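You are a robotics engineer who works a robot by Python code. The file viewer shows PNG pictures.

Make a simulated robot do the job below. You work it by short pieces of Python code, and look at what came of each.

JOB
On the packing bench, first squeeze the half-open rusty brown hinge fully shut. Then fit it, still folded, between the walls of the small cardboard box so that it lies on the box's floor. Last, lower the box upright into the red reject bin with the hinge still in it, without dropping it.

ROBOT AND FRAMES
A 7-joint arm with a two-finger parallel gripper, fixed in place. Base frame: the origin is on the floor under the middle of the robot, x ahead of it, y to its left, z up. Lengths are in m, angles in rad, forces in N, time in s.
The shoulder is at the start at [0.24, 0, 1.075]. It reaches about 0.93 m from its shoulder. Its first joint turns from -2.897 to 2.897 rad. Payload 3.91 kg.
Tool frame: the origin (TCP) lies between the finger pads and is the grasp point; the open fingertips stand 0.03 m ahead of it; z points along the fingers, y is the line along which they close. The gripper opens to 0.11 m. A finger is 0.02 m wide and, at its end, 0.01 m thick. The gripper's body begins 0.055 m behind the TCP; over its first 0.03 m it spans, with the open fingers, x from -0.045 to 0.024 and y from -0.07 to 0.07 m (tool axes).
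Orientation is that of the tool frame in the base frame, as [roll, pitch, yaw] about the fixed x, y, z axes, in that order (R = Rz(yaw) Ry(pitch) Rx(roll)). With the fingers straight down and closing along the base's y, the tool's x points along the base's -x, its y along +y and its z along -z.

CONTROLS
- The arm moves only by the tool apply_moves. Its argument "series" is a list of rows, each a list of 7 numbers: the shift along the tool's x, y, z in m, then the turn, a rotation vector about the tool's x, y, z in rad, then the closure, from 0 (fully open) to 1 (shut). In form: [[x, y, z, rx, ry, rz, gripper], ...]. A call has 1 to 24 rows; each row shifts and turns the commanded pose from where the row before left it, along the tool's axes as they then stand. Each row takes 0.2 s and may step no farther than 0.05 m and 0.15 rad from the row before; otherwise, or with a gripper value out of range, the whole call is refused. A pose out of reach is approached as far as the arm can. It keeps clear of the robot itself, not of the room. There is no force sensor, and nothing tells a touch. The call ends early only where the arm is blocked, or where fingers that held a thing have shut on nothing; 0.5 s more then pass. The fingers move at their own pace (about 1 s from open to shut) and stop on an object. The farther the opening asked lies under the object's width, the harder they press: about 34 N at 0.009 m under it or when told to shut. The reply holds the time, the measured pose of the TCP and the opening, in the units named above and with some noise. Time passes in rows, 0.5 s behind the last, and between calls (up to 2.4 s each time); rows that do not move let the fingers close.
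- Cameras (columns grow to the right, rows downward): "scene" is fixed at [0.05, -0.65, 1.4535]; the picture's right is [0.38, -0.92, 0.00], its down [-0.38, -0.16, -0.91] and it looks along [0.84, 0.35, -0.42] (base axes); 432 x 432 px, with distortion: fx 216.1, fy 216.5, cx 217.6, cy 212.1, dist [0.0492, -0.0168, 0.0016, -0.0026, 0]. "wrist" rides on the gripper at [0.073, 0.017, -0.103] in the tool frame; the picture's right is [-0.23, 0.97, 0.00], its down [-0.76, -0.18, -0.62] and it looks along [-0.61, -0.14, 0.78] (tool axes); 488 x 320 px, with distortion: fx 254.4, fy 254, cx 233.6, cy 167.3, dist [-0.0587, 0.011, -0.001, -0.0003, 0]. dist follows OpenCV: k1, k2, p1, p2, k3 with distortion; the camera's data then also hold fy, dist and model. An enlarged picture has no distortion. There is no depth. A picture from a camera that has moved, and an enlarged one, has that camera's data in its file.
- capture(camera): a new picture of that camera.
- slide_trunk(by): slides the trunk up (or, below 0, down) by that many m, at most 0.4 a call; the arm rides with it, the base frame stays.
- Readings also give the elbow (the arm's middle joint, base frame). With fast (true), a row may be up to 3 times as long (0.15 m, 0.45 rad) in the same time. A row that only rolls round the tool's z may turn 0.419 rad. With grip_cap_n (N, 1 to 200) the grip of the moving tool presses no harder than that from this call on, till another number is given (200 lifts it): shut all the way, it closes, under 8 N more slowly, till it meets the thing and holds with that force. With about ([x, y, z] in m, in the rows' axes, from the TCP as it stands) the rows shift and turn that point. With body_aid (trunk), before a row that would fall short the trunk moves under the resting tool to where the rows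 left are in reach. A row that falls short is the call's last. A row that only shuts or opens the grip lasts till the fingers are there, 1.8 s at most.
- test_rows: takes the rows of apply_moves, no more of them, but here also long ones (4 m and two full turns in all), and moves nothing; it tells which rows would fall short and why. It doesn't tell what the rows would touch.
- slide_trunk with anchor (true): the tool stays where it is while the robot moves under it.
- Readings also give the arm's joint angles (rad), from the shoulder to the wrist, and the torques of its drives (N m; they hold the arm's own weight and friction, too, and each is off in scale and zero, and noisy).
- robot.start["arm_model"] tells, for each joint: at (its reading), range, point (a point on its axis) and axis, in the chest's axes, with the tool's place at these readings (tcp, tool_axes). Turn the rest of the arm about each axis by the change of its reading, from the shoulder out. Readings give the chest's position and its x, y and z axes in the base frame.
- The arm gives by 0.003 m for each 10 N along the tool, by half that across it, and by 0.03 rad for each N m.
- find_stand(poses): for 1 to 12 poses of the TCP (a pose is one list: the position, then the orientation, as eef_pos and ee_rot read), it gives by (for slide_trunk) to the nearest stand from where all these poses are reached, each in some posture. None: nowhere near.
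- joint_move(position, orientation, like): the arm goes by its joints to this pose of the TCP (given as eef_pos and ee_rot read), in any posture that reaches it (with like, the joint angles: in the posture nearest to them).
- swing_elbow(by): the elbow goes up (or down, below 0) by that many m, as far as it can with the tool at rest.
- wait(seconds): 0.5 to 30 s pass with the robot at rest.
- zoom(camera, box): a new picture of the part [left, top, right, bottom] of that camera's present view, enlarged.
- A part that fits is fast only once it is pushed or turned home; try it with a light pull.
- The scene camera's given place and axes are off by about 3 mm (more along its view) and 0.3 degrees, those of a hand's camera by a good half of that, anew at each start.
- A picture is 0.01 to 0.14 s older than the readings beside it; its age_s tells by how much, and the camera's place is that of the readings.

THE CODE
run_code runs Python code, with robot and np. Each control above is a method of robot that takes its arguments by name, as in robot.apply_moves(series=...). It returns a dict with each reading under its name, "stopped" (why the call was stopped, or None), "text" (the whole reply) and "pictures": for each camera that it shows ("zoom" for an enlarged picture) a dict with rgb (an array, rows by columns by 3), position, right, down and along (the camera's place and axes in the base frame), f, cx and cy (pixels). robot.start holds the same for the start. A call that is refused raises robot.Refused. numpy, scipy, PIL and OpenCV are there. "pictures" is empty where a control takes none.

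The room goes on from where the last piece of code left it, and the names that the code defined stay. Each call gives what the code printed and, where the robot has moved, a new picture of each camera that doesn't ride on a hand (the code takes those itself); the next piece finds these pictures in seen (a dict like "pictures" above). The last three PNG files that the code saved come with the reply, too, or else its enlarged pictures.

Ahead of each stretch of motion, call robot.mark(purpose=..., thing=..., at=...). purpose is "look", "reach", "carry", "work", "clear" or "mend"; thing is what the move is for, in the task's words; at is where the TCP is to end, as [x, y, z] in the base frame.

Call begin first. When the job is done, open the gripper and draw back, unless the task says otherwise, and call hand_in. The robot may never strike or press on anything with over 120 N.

Request:
begin()

```text
The code runs in /workdir/runs/start0.
clock: 0.0
eef_pos: [0.2812, -0.3742, 1.256]
ee_rot: [-3.141, 0.001, -3.141]
gripper_width: 0.11
joint angles: [0.393, 2.161, 0.981, 1.655, 0.862, 1.998, 0.752]
joint torques: [-0.76, 12.11, -6.08, -2.45, -0.05, 0.07, -0.1]
elbow: [0.4946, -0.1363, 1.2934]
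trunk travel left (down, up): [-0.59, 0.092]
chest position: [0.1387, -0.0007, 1.0761]
chest axes: [[1.0, 0.0, 0.0], [0.0, 1.0, 0.0], [0.0, 0.0, 1.0]]
at 0 s; pictures: scene
```

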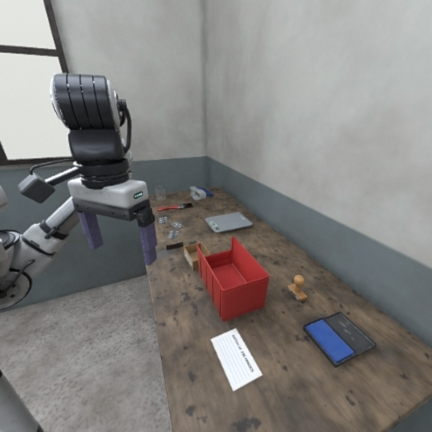

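```python
from PIL import Image
print(robot.start.keys())
print(robot.start['arm_model'])
for k,v in robot.start['pictures'].items():
    print(k,{a:b for a,b in v.items() if a!='rgb'})
z1=robot.zoom(camera='scene',box=[140,180,284,324])
z2=robot.zoom(camera='scene',box=[150,210,222,282])
w=robot.capture(camera='wrist')
for n,r in [('z1',z1),('z2',z2),('w',w)]:
    for k,v in r['pictures'].items():
        print(k,v['rgb'].shape,{a:b for a,b in v.items() if a!='rgb'})
        im=Image.fromarray(v['rgb']); im.resize((im.width*2,im.height*2),Image.LANCZOS).save(n+'.png')
```

```text
dict_keys(['stopped', 'text', 'clock', 'eef_pos', 'ee_rot', 'gripper_width', 'joint angles', 'joint torques', 'elbow', 'trunk travel left (down, up)', 'chest position', 'chest axes', 'pictures', 'arm_model'])
{'at': [0.39218, 2.16002, 0.9807, 1.65387, 0.86237, 1.99927, 0.75136], 'range': [[-2.86234, 2.86234], [-1.15192, 2.16421], [-2.56563, 2.56563], [0.03491, 2.56563], [-2.86234, 2.86234], [-2.00713, 2.00713], [-3.00197, 3.00197]], 'point': [[0.1, 0.0, 0.1], [0.1, 0.0, 0.0], [0.183, -0.0343, 0.06], [0.3553, -0.1373, 0.2164], [0.3039, -0.2219, 0.2851], [0.1411, -0.374, 0.3866], [0.1412, -0.374, 0.3166]], 'axis': [[0.0, 0.0, -1.0], [-0.3822, -0.9241, 0.0], [0.7683, -0.3178, 0.5557], [0.214, -0.6907, -0.6908], [-0.665, -0.621, 0.4149], [0.6826, -0.7308, 0.0002], [0.0006, 0.0002, -1.0]], 'slides': [False, False, False, False, False, False, False], 'tcp': [0.1413, -0.3739, 0.1816], 'tool_axes': [[-1.0, 0.0001, -0.0006], [0.0001, 1.0, 0.0002], [0.0006, 0.0002, -1.0]]}
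scene {'position': array([ 0.05  , -0.65  ,  1.4535]), 'right': array([ 0.3816, -0.9243,  0.    ]), 'down': array([-0.3848, -0.1589, -0.9092]), 'along': array([ 0.8404,  0.347 , -0.4163]), 'f': 216.1, 'cx': 217.6, 'cy': 212.1, 'fy': 216.5, 'dist': array([ 0.0492, -0.0168,  0.0016, -0.0026,  0.    ]), 'model': 'radial', 'age_s': 0.028}
wrist {'position': array([ 0.2081, -0.3569,  1.3599]), 'right': array([ 2.289e-01,  9.734e-01, -7.000e-04]), 'down': array([ 0.7609, -0.1785,  0.6238]), 'along': array([ 0.6072, -0.1434, -0.7815]), 'f': 254.4, 'cx': 233.6, 'cy': 167.3, 'fy': 254.0, 'dist': array([-0.0587,  0.011 , -0.001 , -0.0003,  0.    ]), 'model': 'radial', 'age_s': 0.042}
zoom (432, 432, 3) {'position': array([ 0.05  , -0.65  ,  1.4535]), 'right': array([ 0.3816, -0.9243,  0.    ]), 'down': array([-0.3848, -0.1589, -0.9092]), 'along': array([ 0.8404,  0.347 , -0.4163]), 'f': 652.4, 'cx': 231.9, 'cy': 98.0, 'age_s': 0.028}
zoom (432, 432, 3) {'position': array([ 0.05  , -0.65  ,  1.4535]), 'right': array([ 0.3816, -0.9243,  0.    ]), 'down': array([-0.3848, -0.1589, -0.9092]), 'along': array([ 0.8404,  0.347 , -0.4163]), 'f': 1305.5, 'cx': 405.2, 'cy': 13.0, 'age_s': 0.028}
wrist (320, 488, 3) {'position': array([ 0.2081, -0.3569,  1.3599]), 'right': array([ 2.289e-01,  9.734e-01, -7.000e-04]), 'down': array([ 0.7609, -0.1785,  0.6238]), 'along': array([ 0.6072, -0.1434, -0.7815]), 'f': 254.4, 'cx': 233.6, 'cy': 167.3, 'fy': 254.0, 'dist': array([-0.0587,  0.011 , -0.001 , -0.0003,  0.    ]), 'model': 'radial', 'age_s': 0.042}
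at 0 s; pictures: z1.png, z2.png, w.png
```

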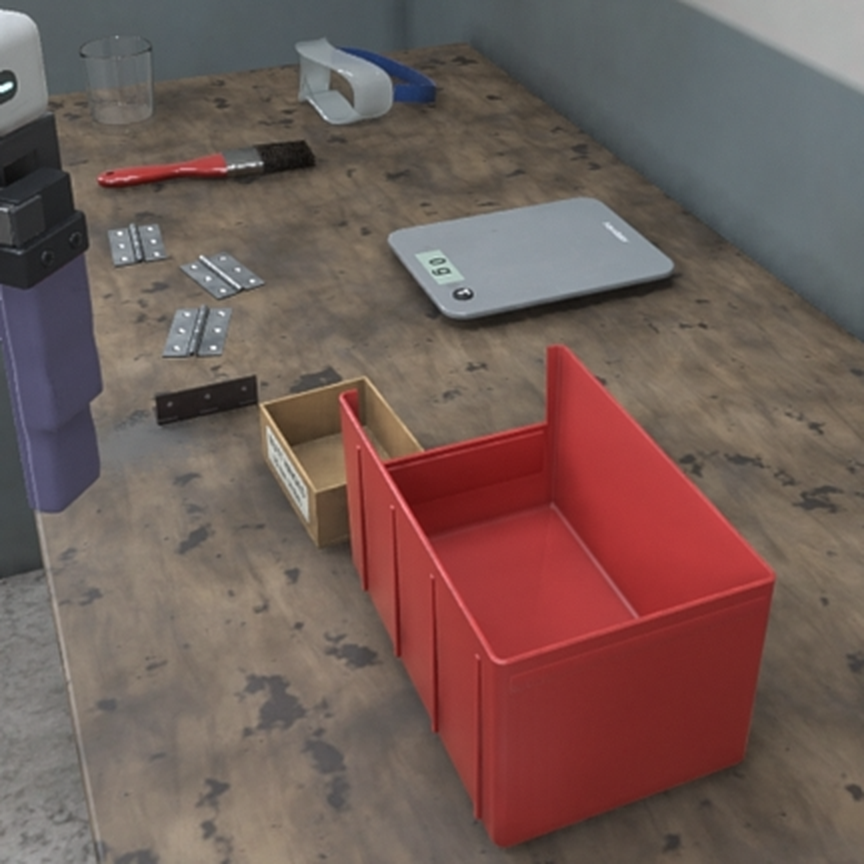

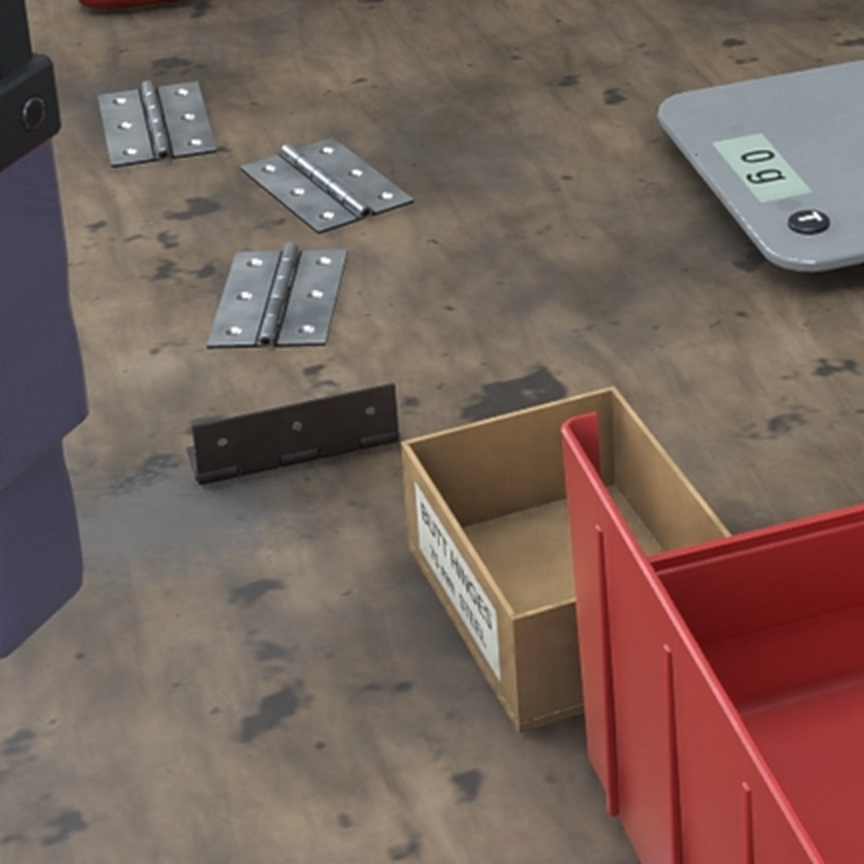

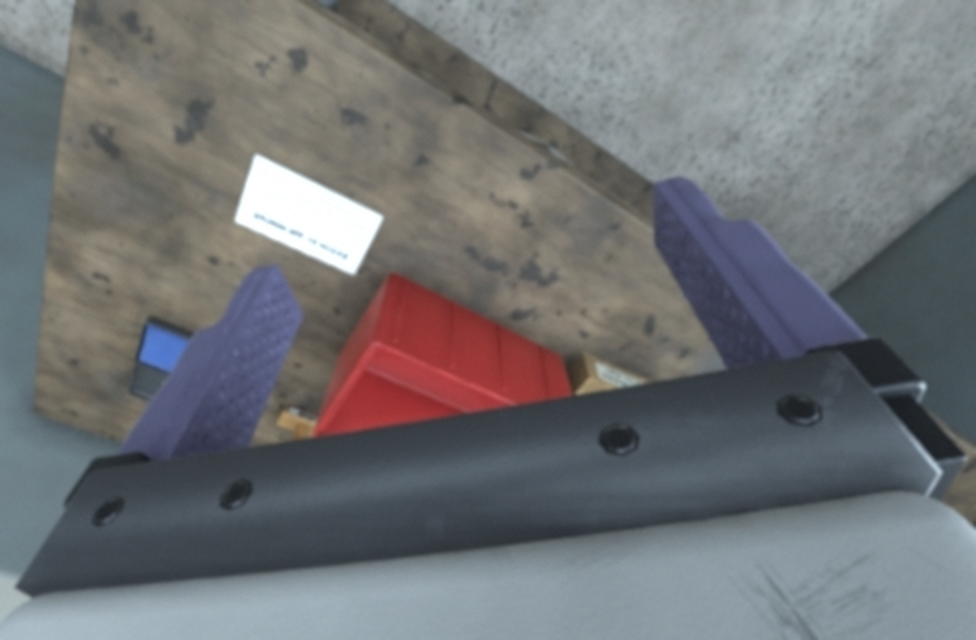

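```python
import cv2
def sv(p,n,s=2):
    im=Image.fromarray(p['rgb']); im.resize((int(im.width*s),int(im.height*s)),Image.LANCZOS).save(n+'.png')
def zoom(cam,box):
    return robot.zoom(camera=cam,box=box)['pictures']['zoom']
def cap(cam): return robot.capture(camera=cam)['pictures'][cam]
Z1=z1['pictures']['zoom'];Z2=z2['pictures']['zoom'];W0=w['pictures']['wrist']
Z3=zoom('scene',[160,232,190,262]); sv(Z3,'a')
ZW1=zoom('wrist',[150,120,340,240]); sv(ZW1,'b')
print(ZW1['rgb'].shape)
Z4=zoom('scene',[190,300,290,400]); sv(Z4,'c')
```

```text
(321, 488, 3)
at 0 s; pictures: a.png, b.png, c.png
```

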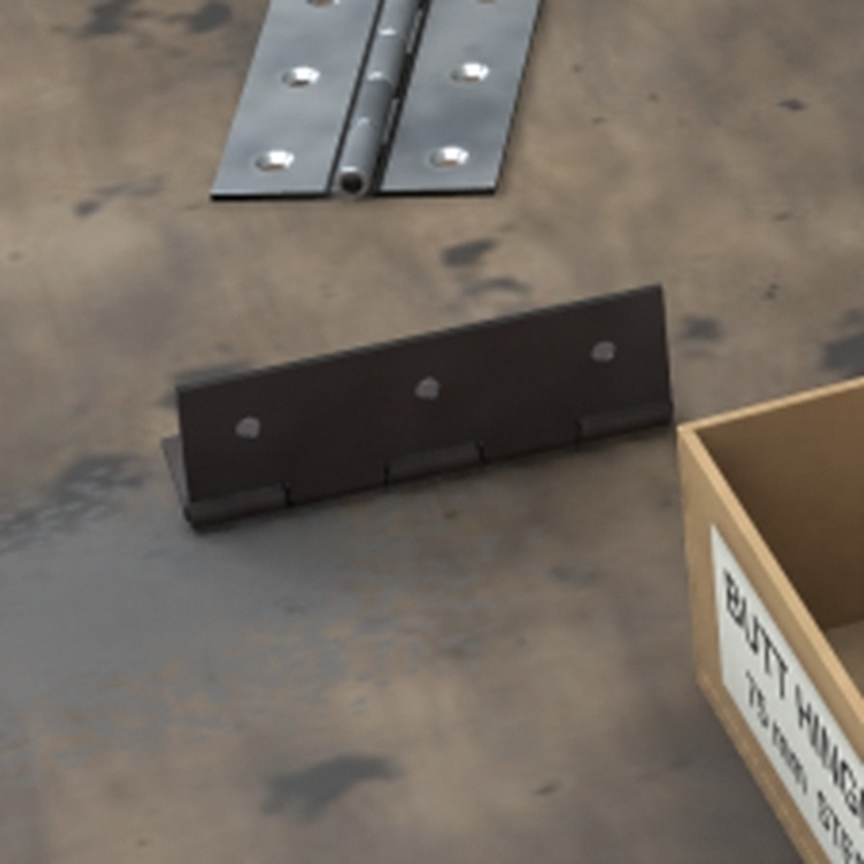

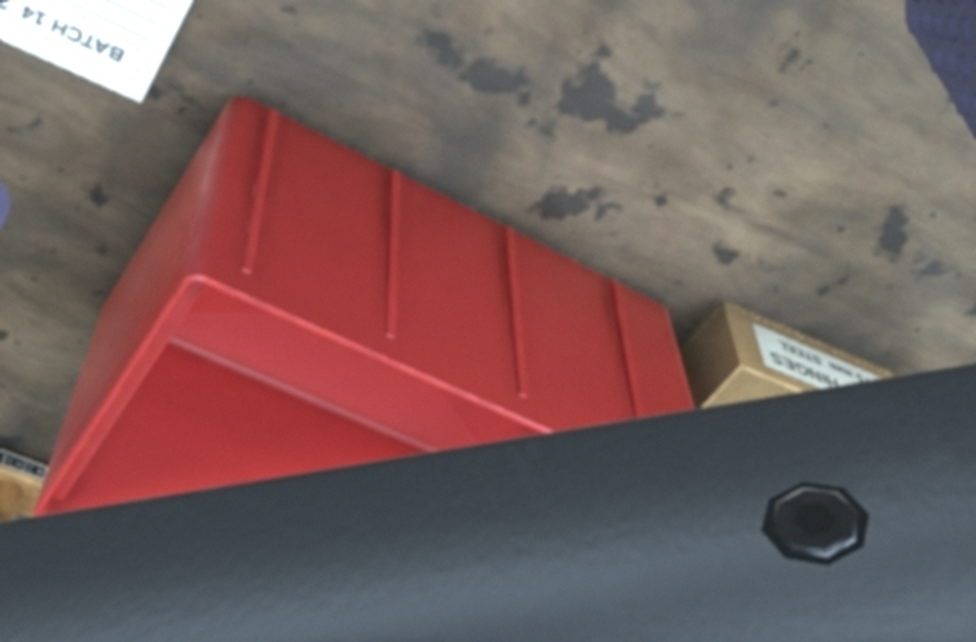

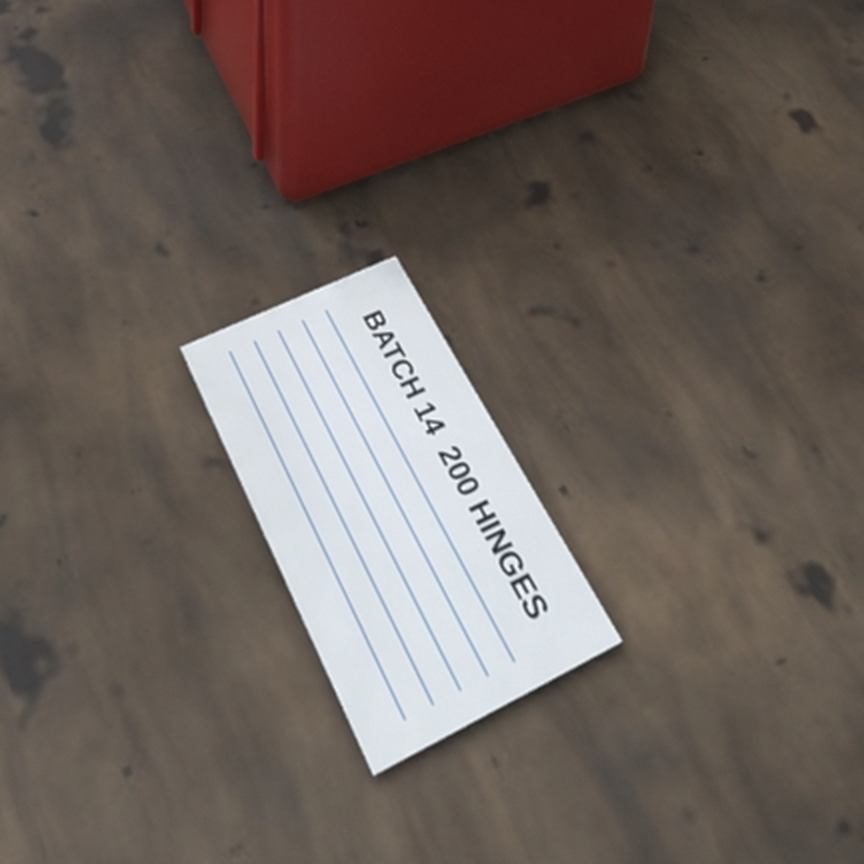

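```python
ZW2=zoom('wrist',[105,65,205,145]); sv(ZW2,'a')
def ray(p,u,v,s=2):
    # u,v in picture enlarged by s
    u=(u+0.5)/s-0.5; v=(v+0.5)/s-0.5
    fx=p['f']; fy=p.get('fy',fx)
    if 'dist' in p:
        K=np.array([[fx,0,p['cx']],[0,fy,p['cy']],[0,0,1]])
        x,y=cv2.undistortPoints(np.array([[[u,v]]],float),K,np.array(p['dist'],float))[0,0]
    else: x=(u-p['cx'])/fx; y=(v-p['cy'])/fy
    d=np.array(p['along'])+x*np.array(p['right'])+y*np.array(p['down'])
    return np.array(p['position']),d/np.linalg.norm(d)
def tri(*rs):
    A=np.zeros((3,3));b=np.zeros(3)
    for o,d in rs:
        M=np.eye(3)-np.outer(d,d);A+=M;b+=M@o
    x=np.linalg.solve(A,b)
    return x,[float(np.linalg.norm(np.cross(x-o,d))) for o,d in rs]
def onz(r,z):
    o,d=r; return o+d*(z-o[2])/d[2]
def proj(p,X,s=2):
    X=np.atleast_2d(X)-np.array(p['position'])
    x=X@p['right']/(X@p['along']); y=X@p['down']/(X@p['along'])
    fx=p['f']; fy=p.get('fy',fx)
    if 'dist' in p:
        k1,k2,p1,p2,k3=p['dist']; r2=x*x+y*y; k=1+k1*r2+k2*r2**2+k3*r2**3
        x,y=x*k+2*p1*x*y+p2*(r2+2*x*x), y*k+p1*(r2+2*y*y)+2*p2*x*y
    return np.stack([(fx*x+p['cx']+.5)*s-.5,(fy*y+p['cy']+.5)*s-.5],1)
np.set_printoptions(precision=4,suppress=True,linewidth=150)
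print(tri(ray(Z4,397,256),ray(ZW1,141,101)))
print(tri(ray(Z1,498,663),ray(ZW1,193,275)))
print(tri(ray(Z2,521,730),ray(ZW1,724,303)))
print(tri(ray(Z2,513,616),ray(ZW1,742,366)))
```

```text
(array([ 0.4556, -0.537 ,  0.9076]), [0.001574363976636997, 0.0015743639766370003])
(array([ 0.4579, -0.497 ,  1.0276]), [0.0011030907815177717, 0.0011030907815177684])
(array([ 0.6225, -0.3134,  0.9058]), [0.0018704716106933172, 0.0018704716106931313])
(array([ 0.6215, -0.3133,  0.9501]), [0.002391521923985559, 0.002391521923985752])
at 0 s; pictures: a.png
```

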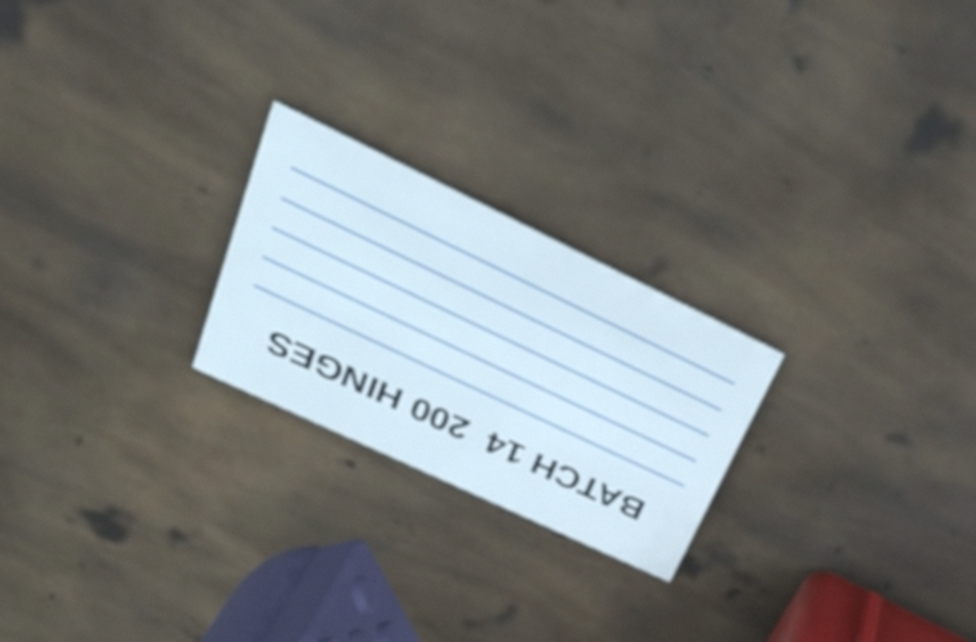

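```python
for a,b in [((397,256),(670,582)),((180,347),(785,354)),((374,776),(274,100)),((622,641),(192,366))]:
    print(tri(ray(Z4,*a),ray(ZW2,*b)))
ZT=0.906
print('hinge')
for n,uv,z in [('kn L',(193,531),ZT),('kn R',(673,421),ZT),('flat L',(162,440),ZT+.002),('top L',(177,386),ZT+.03),('top R',(661,286),ZT+.03)]:
    print(n,onz(ray(Z3,*uv),z))
print('steel',[onz(ray(Z2,*uv),ZT+.002) for uv in [(207,346),(326,344),(348,250),(236,250)]])
print('box')
bx=[onz(ray(Z2,*uv),0.950) for uv in [(402,443),(613,387),(513,616)]]
print(bx,np.linalg.norm(bx[0]-bx[1]),np.linalg.norm(bx[0]-bx[2]))
print('bin')
bn=[onz(ray(Z1,*uv),1.0276) for uv in [(498,663),(775,576),(560,345),(341,394)]]
print(bn,[np.linalg.norm(bn[i]-bn[i-1]) for i in range(4)])
print([onz(ray(Z1,*uv),ZT) for uv in [(500,847),(745,762),(553,504)]])
print('edge',[onz(ray(Z1,*uv),ZT) for uv in [(38,520),(98,860)]])
```

```text
(array([ 0.456 , -0.5371,  0.9075]), [0.0012550297185451227, 0.0012550297185453345])
(array([ 0.4002, -0.4853,  0.9085]), [0.001232384301363956, 0.00123238430136422])
(array([ 0.3145, -0.5773,  0.9084]), [0.0007906539325462174, 0.0007906539325463085])
(array([ 0.3693, -0.6284,  0.9088]), [0.0008293767453876778, 0.0008293767453877203])
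hinge
kn L [ 0.6989 -0.1415  0.906 ]
kn R [ 0.7526 -0.1935  0.906 ]
flat L [ 0.7153 -0.1247  0.908 ]
top L [ 0.694  -0.1454  0.936 ]
top R [ 0.7455 -0.1979  0.936 ]
steel [array([ 0.779 , -0.0902,  0.908 ]), array([ 0.7983, -0.133 ,  0.908 ]), array([ 0.8667, -0.101 ,  0.908 ]), array([ 0.8487, -0.0573,  0.908 ])]
box
[array([ 0.6952, -0.2316,  0.95  ]), array([ 0.7547, -0.2828,  0.95  ]), array([ 0.6251, -0.3126,  0.95  ])] 0.07852130167796957 0.10700893204887228
bin
[array([ 0.4594, -0.497 ,  1.0276]), array([ 0.5626, -0.5995,  1.0276]), array([ 0.7257, -0.436 ,  1.0276]), array([ 0.6237, -0.3345,  1.0276])] [np.float64(0.23102222362037972), np.float64(0.14545879815380752), np.float64(0.23088806839377415), np.float64(0.14390341409940027)]
[array([ 0.4649, -0.4973,  0.906 ]), array([ 0.5606, -0.5964,  0.906 ]), array([ 0.7235, -0.4358,  0.906 ])]
edge [array([ 0.5792, -0.1299,  0.906 ]), array([ 0.385 , -0.3224,  0.906 ])]
at 0 s; pictures: none, as the robot has not moved
```

```python
G1=zoom('scene',[10,130,170,290]); sv(G1,'a')
G2=zoom('wrist',[310,75,450,195]); sv(G2,'b')
G3=zoom('scene',[70,190,170,290]); sv(G3,'c')
```

```text
at 0 s; pictures: a.png, b.png, c.png
```

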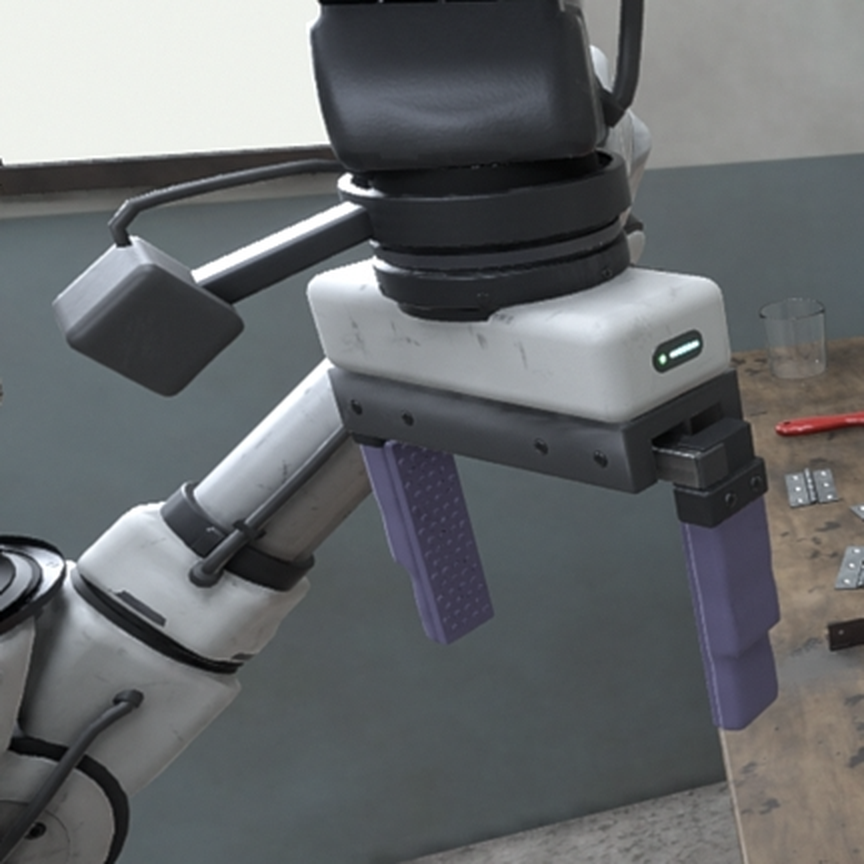

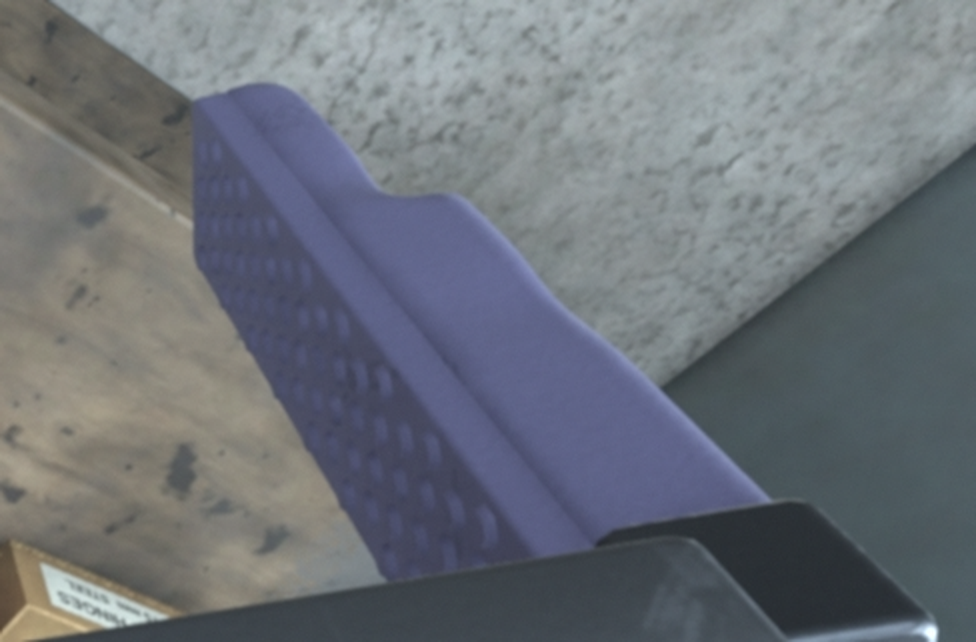

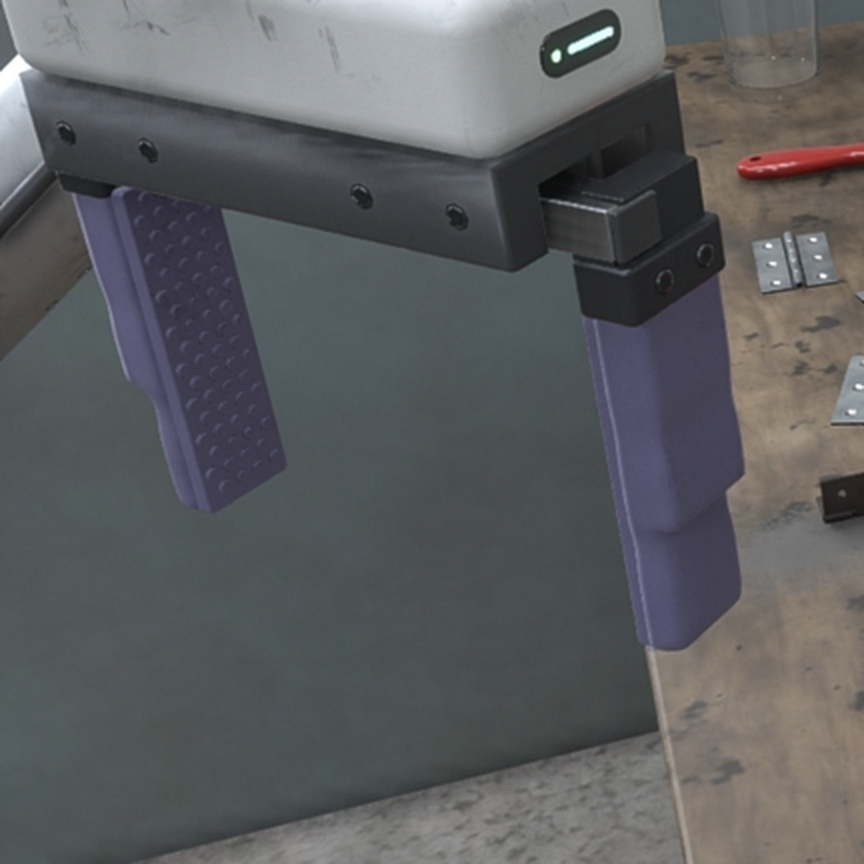

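```python
from scipy.spatial.transform import Rotation as Rot, Slerp
def Rm(e): return Rot.from_euler('xyz',e).as_matrix()
def eul(R): return Rot.from_matrix(R).as_euler('xyz')
Zv=np.array([0,0,1.])
def Rtool(yaw_deg,tilt_deg=0):
    # tool y along heading yaw, dipped by tilt
    a=np.radians(yaw_deg);t=np.radians(tilt_deg)
    s=np.array([np.cos(a),np.sin(a),0])
    y=np.cos(t)*s-np.sin(t)*Zv; z=-np.sin(t)*s-np.cos(t)*Zv
    return np.stack([np.cross(y,z),y,z],1)
cmd={'p':np.array(robot.start['eef_pos']),'R':Rm(robot.start['ee_rot']),'w':0.11}
def rows_for(poses,start=None):
    c=start or cmd; p,R=c['p'],c['R']; rows=[]
    for q,Q,w in poses:
        rows.append([*map(float,R.T@(q-p)),*map(float,Rot.from_matrix(R.T@Q).as_rotvec()),float(np.clip(1-w/0.11,0,1))])
        p,R=q,Q
    return rows
def line(a,b,n,ease=True):
    out=[];sl=Slerp([0,1],Rot.from_matrix([a[1],b[1]]))
    for i in range(1,n+1):
        t=i/n
        if ease: t=0.5*t+0.5*(0.5-0.5*np.cos(np.pi*t))
        out.append((a[0]+(b[0]-a[0])*t,sl(min(t,1)).as_matrix(),a[2]+(b[2]-a[2])*t))
    return out
def cur(): return (cmd['p'].copy(),cmd['R'].copy(),cmd['w'])
log=[]
def go(poses,**kw):
    r=robot.apply_moves(series=rows_for(poses),**kw)
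    cmd['p'],cmd['R'],cmd['w']=poses[-1]
    log.append(r)
    print(r['text'])
    print('err',np.array(r['eef_pos'])-cmd['p'],Rot.from_matrix(Rm(r['ee_rot'])@cmd['R'].T).as_rotvec())
    return r
# check finger tips in the pictures
p0,R0=cmd['p'],cmd['R']
tips=np.array([p0+R0@np.array([x,y,0.03]) for y in(.055,-.055) for x in (.01,-.01)])
print(proj(G3,tips)); print(proj(G2,tips[:2])); print(proj(ZW2,tips[2:]))
P=[(np.array([0.77,-0.125,1.03]),Rtool(46,25)),(np.array([0.74,-0.155,0.945]),Rtool(46,25)),(np.array([0.745,-0.15,0.945]),Rtool(46,38)),(np.array([0.735,-0.16,0.938]),Rtool(46,0)),
   (np.array([0.735,-0.16,1.01]),Rtool(46,0)),(np.array([0.69,-0.298,1.01]),Rtool(-41,0)),(np.array([0.69,-0.298,0.94]),Rtool(-41,0)),(np.array([0.69,-0.298,1.11]),Rtool(-41,0)),(np.array([0.593,-0.467,1.11]),Rtool(45,0)),(np.array([0.593,-0.467,0.96]),Rtool(45,0))]
print(robot.test_rows(series=rows_for([(a,b,0.045) for a,b in P]))['text'])
print(robot.find_stand(poses=[[*map(float,a),*map(float,eul(b))] for a,b in P])['text'])
```

```text
[[210.8318 522.886 ]
 [288.8532 474.0529]
 [635.6239 650.1455]
 [702.5184 590.6161]]
[[196.6236  94.2507]
 [197.2821 258.7812]]
[[389.9992 525.1897]
 [497.9996 729.1875]]
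would fall short: row 6, 7, 8, 9 (row 6: joint 7 at its end (1 is at the shoulder); short by 0.113 m and 1.169 rad; another posture of the arm reaches the last pose; with body_aid the robot looks for a place from which the rows are in reach)
by: 0.0
at 0 s; pictures: scene
```

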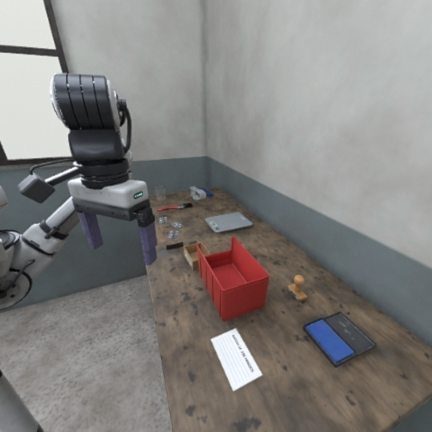

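```python
P=[(np.array([0.77,-0.125,1.03]),Rtool(226,-25)),(np.array([0.74,-0.155,0.945]),Rtool(226,-25)),(np.array([0.745,-0.15,0.945]),Rtool(226,-38)),(np.array([0.735,-0.16,0.938]),Rtool(226,0)),
   (np.array([0.735,-0.16,1.01]),Rtool(226,0)),(np.array([0.69,-0.298,1.01]),Rtool(-41,0)),(np.array([0.69,-0.298,0.94]),Rtool(-41,0)),(np.array([0.69,-0.298,1.11]),Rtool(-41,0)),(np.array([0.593,-0.467,1.11]),Rtool(225,0)),(np.array([0.593,-0.467,0.96]),Rtool(225,0))]
print(robot.test_rows(series=rows_for([(a,b,0.045) for a,b in P])))
print(proj(G1,W0['position']))
o,d=ray(G1,168,395)
for t in (0.32,0.33,0.34,0.35,0.36): print(R0.T@(o+d*t-p0))
```

```text
{'stopped': None, 'text': 'every row is in reach', 'every row is in reach': '', 'pictures': {}}
[[198.8252 348.0122]]
[ 0.0928 -0.0032 -0.1029]
[ 0.0885  0.0053 -0.1   ]
[ 0.0841  0.0138 -0.097 ]
[ 0.0798  0.0223 -0.094 ]
[ 0.0755  0.0309 -0.0911]
at 0 s; pictures: scene
```

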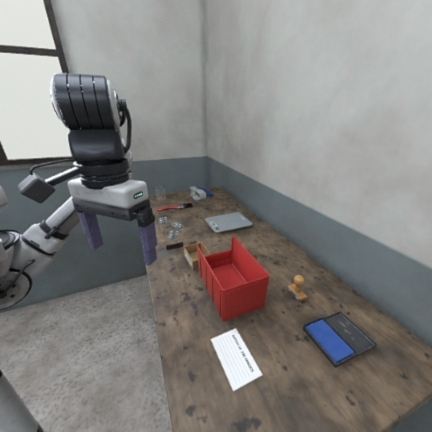

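```python
tgt=(np.array([0.7645,-0.127,1.03]),Rtool(226,-25),0.05)
path=line(cur(),tgt,22)
t=robot.test_rows(series=rows_for(path)); print(t['text'])
assert 'every row' in t['text']
robot.mark(purpose='reach',thing='rusty brown hinge',at=[0.738,-0.155,0.948])
r=go(path)
W1=cap('wrist'); sv(W1,'a')
uv=proj(W1,[0.732,-0.16,0.915],1)[0]; print(uv)
H1=zoom('wrist',[int(uv[0]-75),max(0,int(uv[1]-50)),int(uv[0]+75),int(uv[1]+50)]); sv(H1,'b')
```

```text
every row is in reach
clock: 4.9
eef_pos: [0.7637, -0.1251, 1.0315]
ee_rot: [2.706, 0.005, -0.768]
gripper_width: 0.05
joint angles: [-0.586, 1.777, 1.447, 1.356, 0.953, 1.71, -0.098]
joint torques: [-0.69, 18.8, -8.49, 0.45, -0.4, -0.05, -0.05]
elbow: [0.5528, 0.162, 1.1545]
joints allow a turn about the tool's z of: [3.142, -3.142]
trunk travel left (down, up): [-0.59, 0.092]
chest position: [0.1387, -0.0008, 1.0757]
chest axes: [[1.0, 0.0, 0.0], [0.0, 1.0, 0.0001], [0.0, -0.0001, 1.0]]
err [-0.0008  0.0019  0.0015] [ 0.004   0.0031 -0.0001]
[226.9943  73.5695]
at 5 s; pictures: scene, a.png, b.png
```

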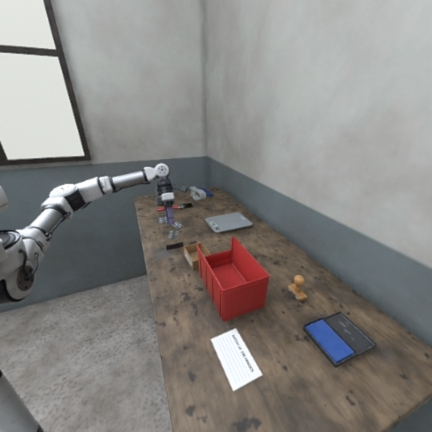

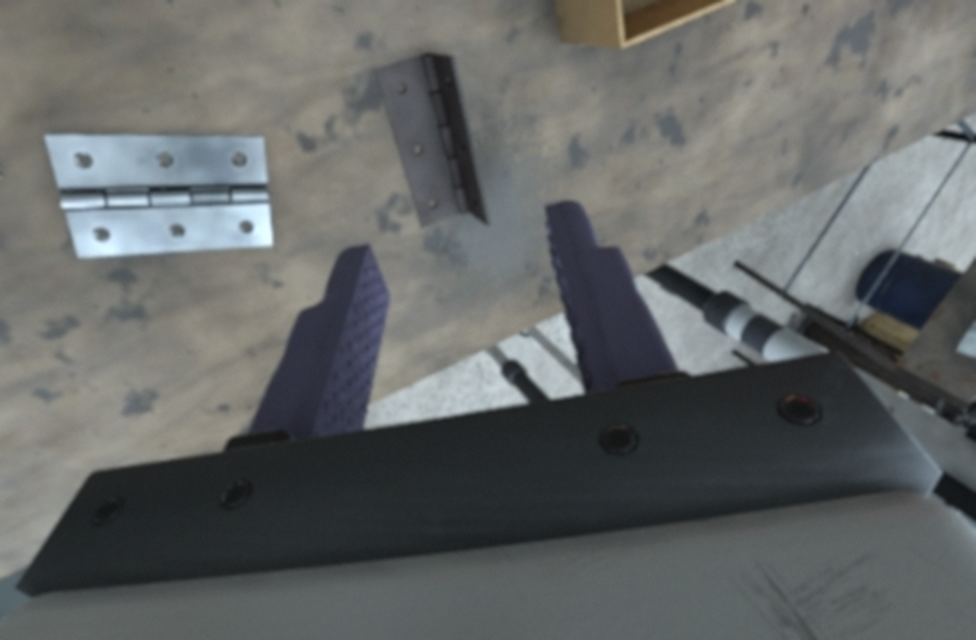

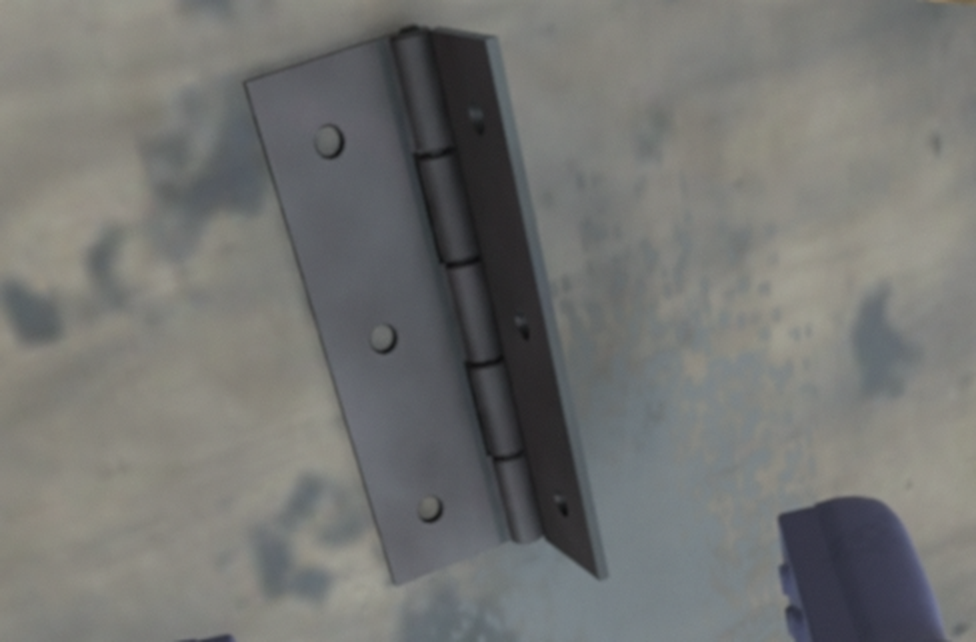

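```python
print('topL',tri(ray(Z3,177,389),ray(H1,608,577)))
print('topR',tri(ray(Z3,661,291),ray(H1,496,37)))
print('flatL',tri(ray(Z3,162,440),ray(H1,395,585)))
for a,b in [((248,427),(562,504)),((427,388),(522,326)),((603,351),(477,119))]:
    print('hole',tri(ray(Z3,*a),ray(H1,*b)))
for z in (0.906,0.908,0.910):
    a,b,c=[onz(ray(H1,*uv),z) for uv in [(245,82),(395,585),(391,39)]]
    print(z,a,b,c,np.linalg.norm(a-b),np.linalg.norm(a-c),np.degrees(np.arctan2(*(a-b)[1::-1])))
S1=zoom('wrist',[10,50,150,145]); sv(S1,'a')
B1=zoom('wrist',[270,0,380,70]); sv(B1,'b')
G4=zoom('scene',[150,190,190,230]); sv(G4,'c')
pm,Rmm=np.array(r['eef_pos']),Rm(r['ee_rot'])
tips=np.array([pm+Rmm@np.array([x,y,0.03]) for y in(.025,-.025,.035,-.035) for x in (.01,-.01)])
print(proj(G4,tips)); print(proj(H1,tips))
```

```text
topL (array([ 0.7035, -0.1377,  0.9278]), [0.00022566528301888627, 0.00022566528301873874])
topR (array([ 0.7559, -0.1902,  0.9271]), [0.0006871378309794213, 0.0006871378309795059])
flatL (array([ 0.7219, -0.1193,  0.9026]), [0.0002680757110817872, 0.0002680757110816718])
hole (array([ 0.711 , -0.1438,  0.918 ]), [0.0006063112723883983, 0.0006063112723881985])
hole (array([ 0.7306, -0.163 ,  0.918 ]), [0.0007429880520252672, 0.0007429880520253191])
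hole (array([ 0.7499, -0.1825,  0.9178]), [0.0008968746703254522, 0.0008968746703256418])
0.906 [ 0.7751 -0.1709  0.906 ] [ 0.7234 -0.1196  0.906 ] [ 0.7602 -0.1853  0.906 ] 0.07287617811605585 0.020730238018776683 -44.79556486044812
0.908 [ 0.7757 -0.1708  0.908 ] [ 0.7244 -0.1199  0.908 ] [ 0.7608 -0.185   0.908 ] 0.07223125618582528 0.02054678458498222 -44.79556486044809
0.91 [ 0.7762 -0.1706  0.91  ] [ 0.7254 -0.1202  0.91  ] [ 0.7615 -0.1848  0.91  ] 0.07158633425559466 0.02036333115118764 -44.79556486044813
[[512.2122 741.1025]
 [412.5776 759.4473]
 [470.268  737.7275]
 [375.0598 755.1743]
 [521.105  741.8181]
 [420.5354 760.3537]
 [462.3501 737.0904]
 [367.9806 754.3681]]
[[790.1863 516.2801]
 [816.7473 704.5841]
 [261.1238 629.0294]
 [326.3257 800.5268]
 [902.4359 492.3584]
 [920.3244 684.321 ]
 [161.3219 650.2983]
 [233.3973 818.7067]]
at 5 s; pictures: a.png, b.png, c.png
```

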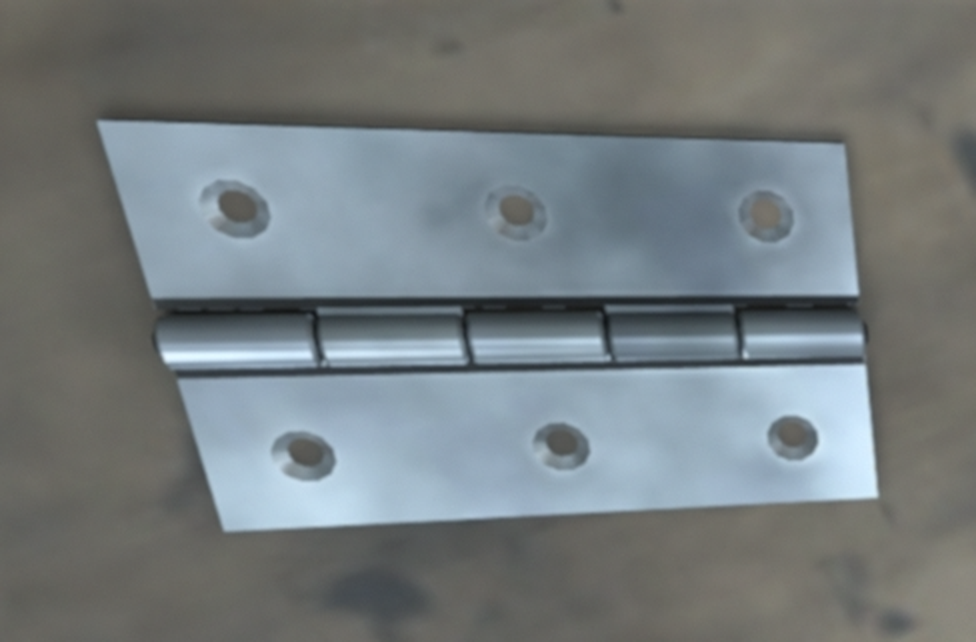

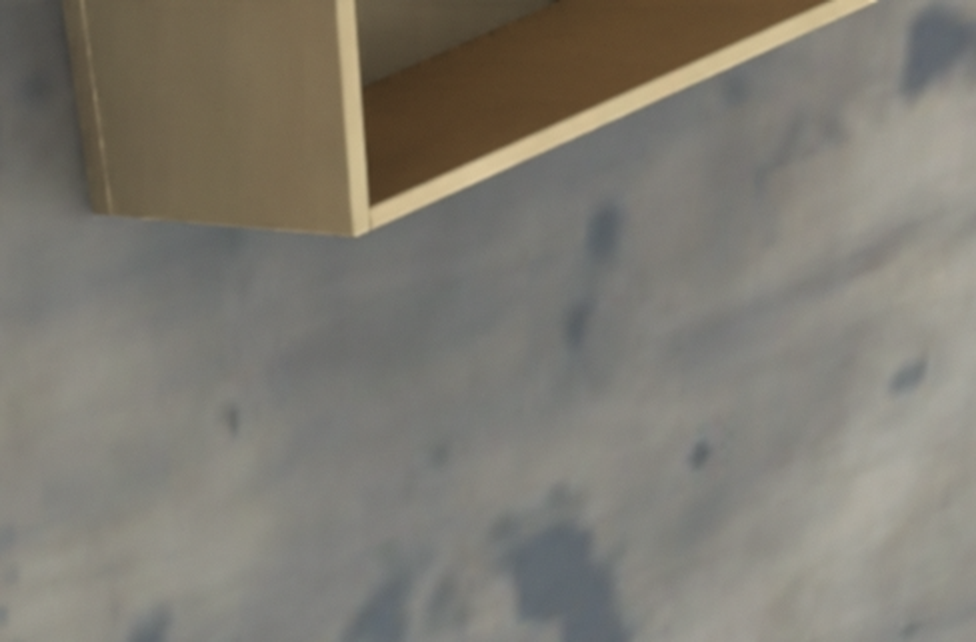

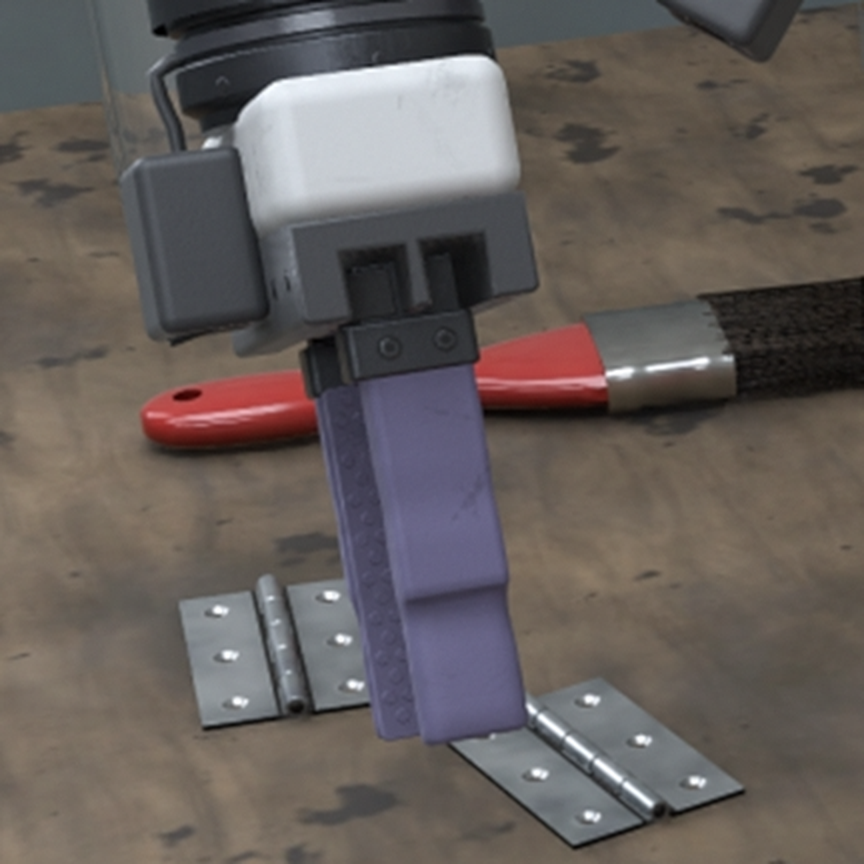

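```python
cs=[cap('wrist') for i in range(6)]
print(np.array([np.r_[c['position'],c['along']] for c in cs]))
Z5=zoom('scene',[160,222,196,258]); sv(Z5,'a')
Z6=zoom('scene',[180,238,216,274]); sv(Z6,'b')
for a,b in [((207,346),(878,497)),((326,344),(845,144)),((348,250),(98,121)),((236,250),(223,531))]:
    print(tri(ray(Z2,*a),ray(S1,*b)))
print(tri(ray(Z3,678,428),ray(B1,356,236)))
```

```text
[[ 0.8368 -0.156   1.132  -0.5784  0.2789 -0.7666]
 [ 0.8368 -0.156   1.132  -0.5784  0.2789 -0.7666]
 [ 0.8368 -0.156   1.132  -0.5784  0.2789 -0.7666]
 [ 0.8368 -0.156   1.132  -0.5784  0.2789 -0.7666]
 [ 0.8368 -0.156   1.132  -0.5784  0.2789 -0.7666]
 [ 0.8368 -0.156   1.132  -0.5784  0.2789 -0.7666]]
(array([ 0.7846, -0.0853,  0.9039]), [0.0005881585957276006, 0.0005881585957275068])
(array([ 0.8044, -0.1275,  0.9034]), [0.0010273257613847766, 0.0010273257613846233])
(array([ 0.8715, -0.0964,  0.9046]), [0.0012661039572689568, 0.0012661039572689587])
(array([ 0.8515, -0.0546,  0.9061]), [0.0005495727087589204, 0.0005495727087587904])
(array([ 0.7009, -0.2271,  0.9451]), [0.0006474930679787919, 0.0006474930679788481])
at 5 s; pictures: a.png, b.png
```

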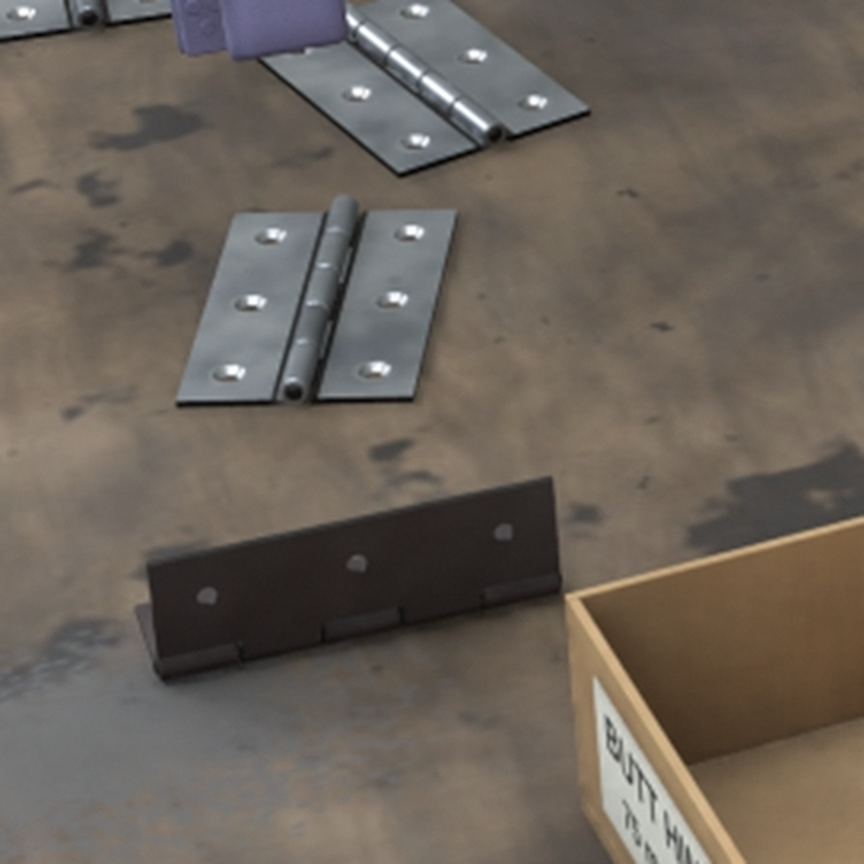

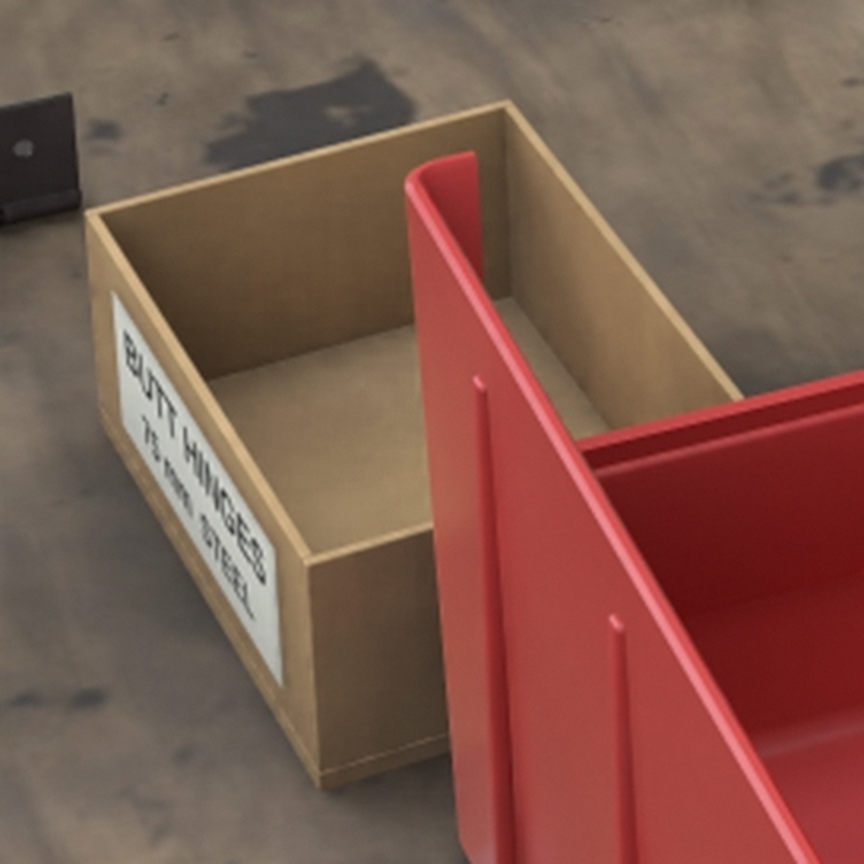

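```python
r1=r
tgt=(np.array([0.7503,-0.1448,0.9645]),Rtool(225.2,-25),0.042)
r=go(line(cur(),tgt,5)); r2=r
W2=cap('wrist'); sv(W2,'a')
uv=proj(W2,[0.738,-0.156,0.91],1)[0]; print(uv)
H2=zoom('wrist',[int(uv[0]-105),max(0,int(uv[1]-75)),int(uv[0]+105),int(uv[1]+65)]); sv(H2,'b')
G5=zoom('scene',[156,220,192,256]); sv(G5,'c')
```

```text
clock: 6.3
eef_pos: [0.7513, -0.1427, 0.965]
ee_rot: [2.709, 0.001, -0.777]
gripper_width: 0.0432
joint angles: [-0.6, 1.693, 1.51, 1.471, 1.023, 1.595, -0.122]
joint torques: [-0.43, 18.29, -9.12, 0.34, -0.5, 0.04, -0.03]
elbow: [0.5566, 0.17, 1.1211]
joints allow a turn about the tool's z of: [3.142, -3.142]
trunk travel left (down, up): [-0.59, 0.092]
chest position: [0.1387, -0.0007, 1.0757]
chest axes: [[1.0, 0.0, -0.0001], [0.0, 1.0, 0.0], [0.0001, 0.0, 1.0]]
err [0.001  0.0021 0.0005] [ 0.0034 -0.0019  0.0049]
[225.0399 107.0099]
at 6 s; pictures: scene, a.png, b.png, c.png
```

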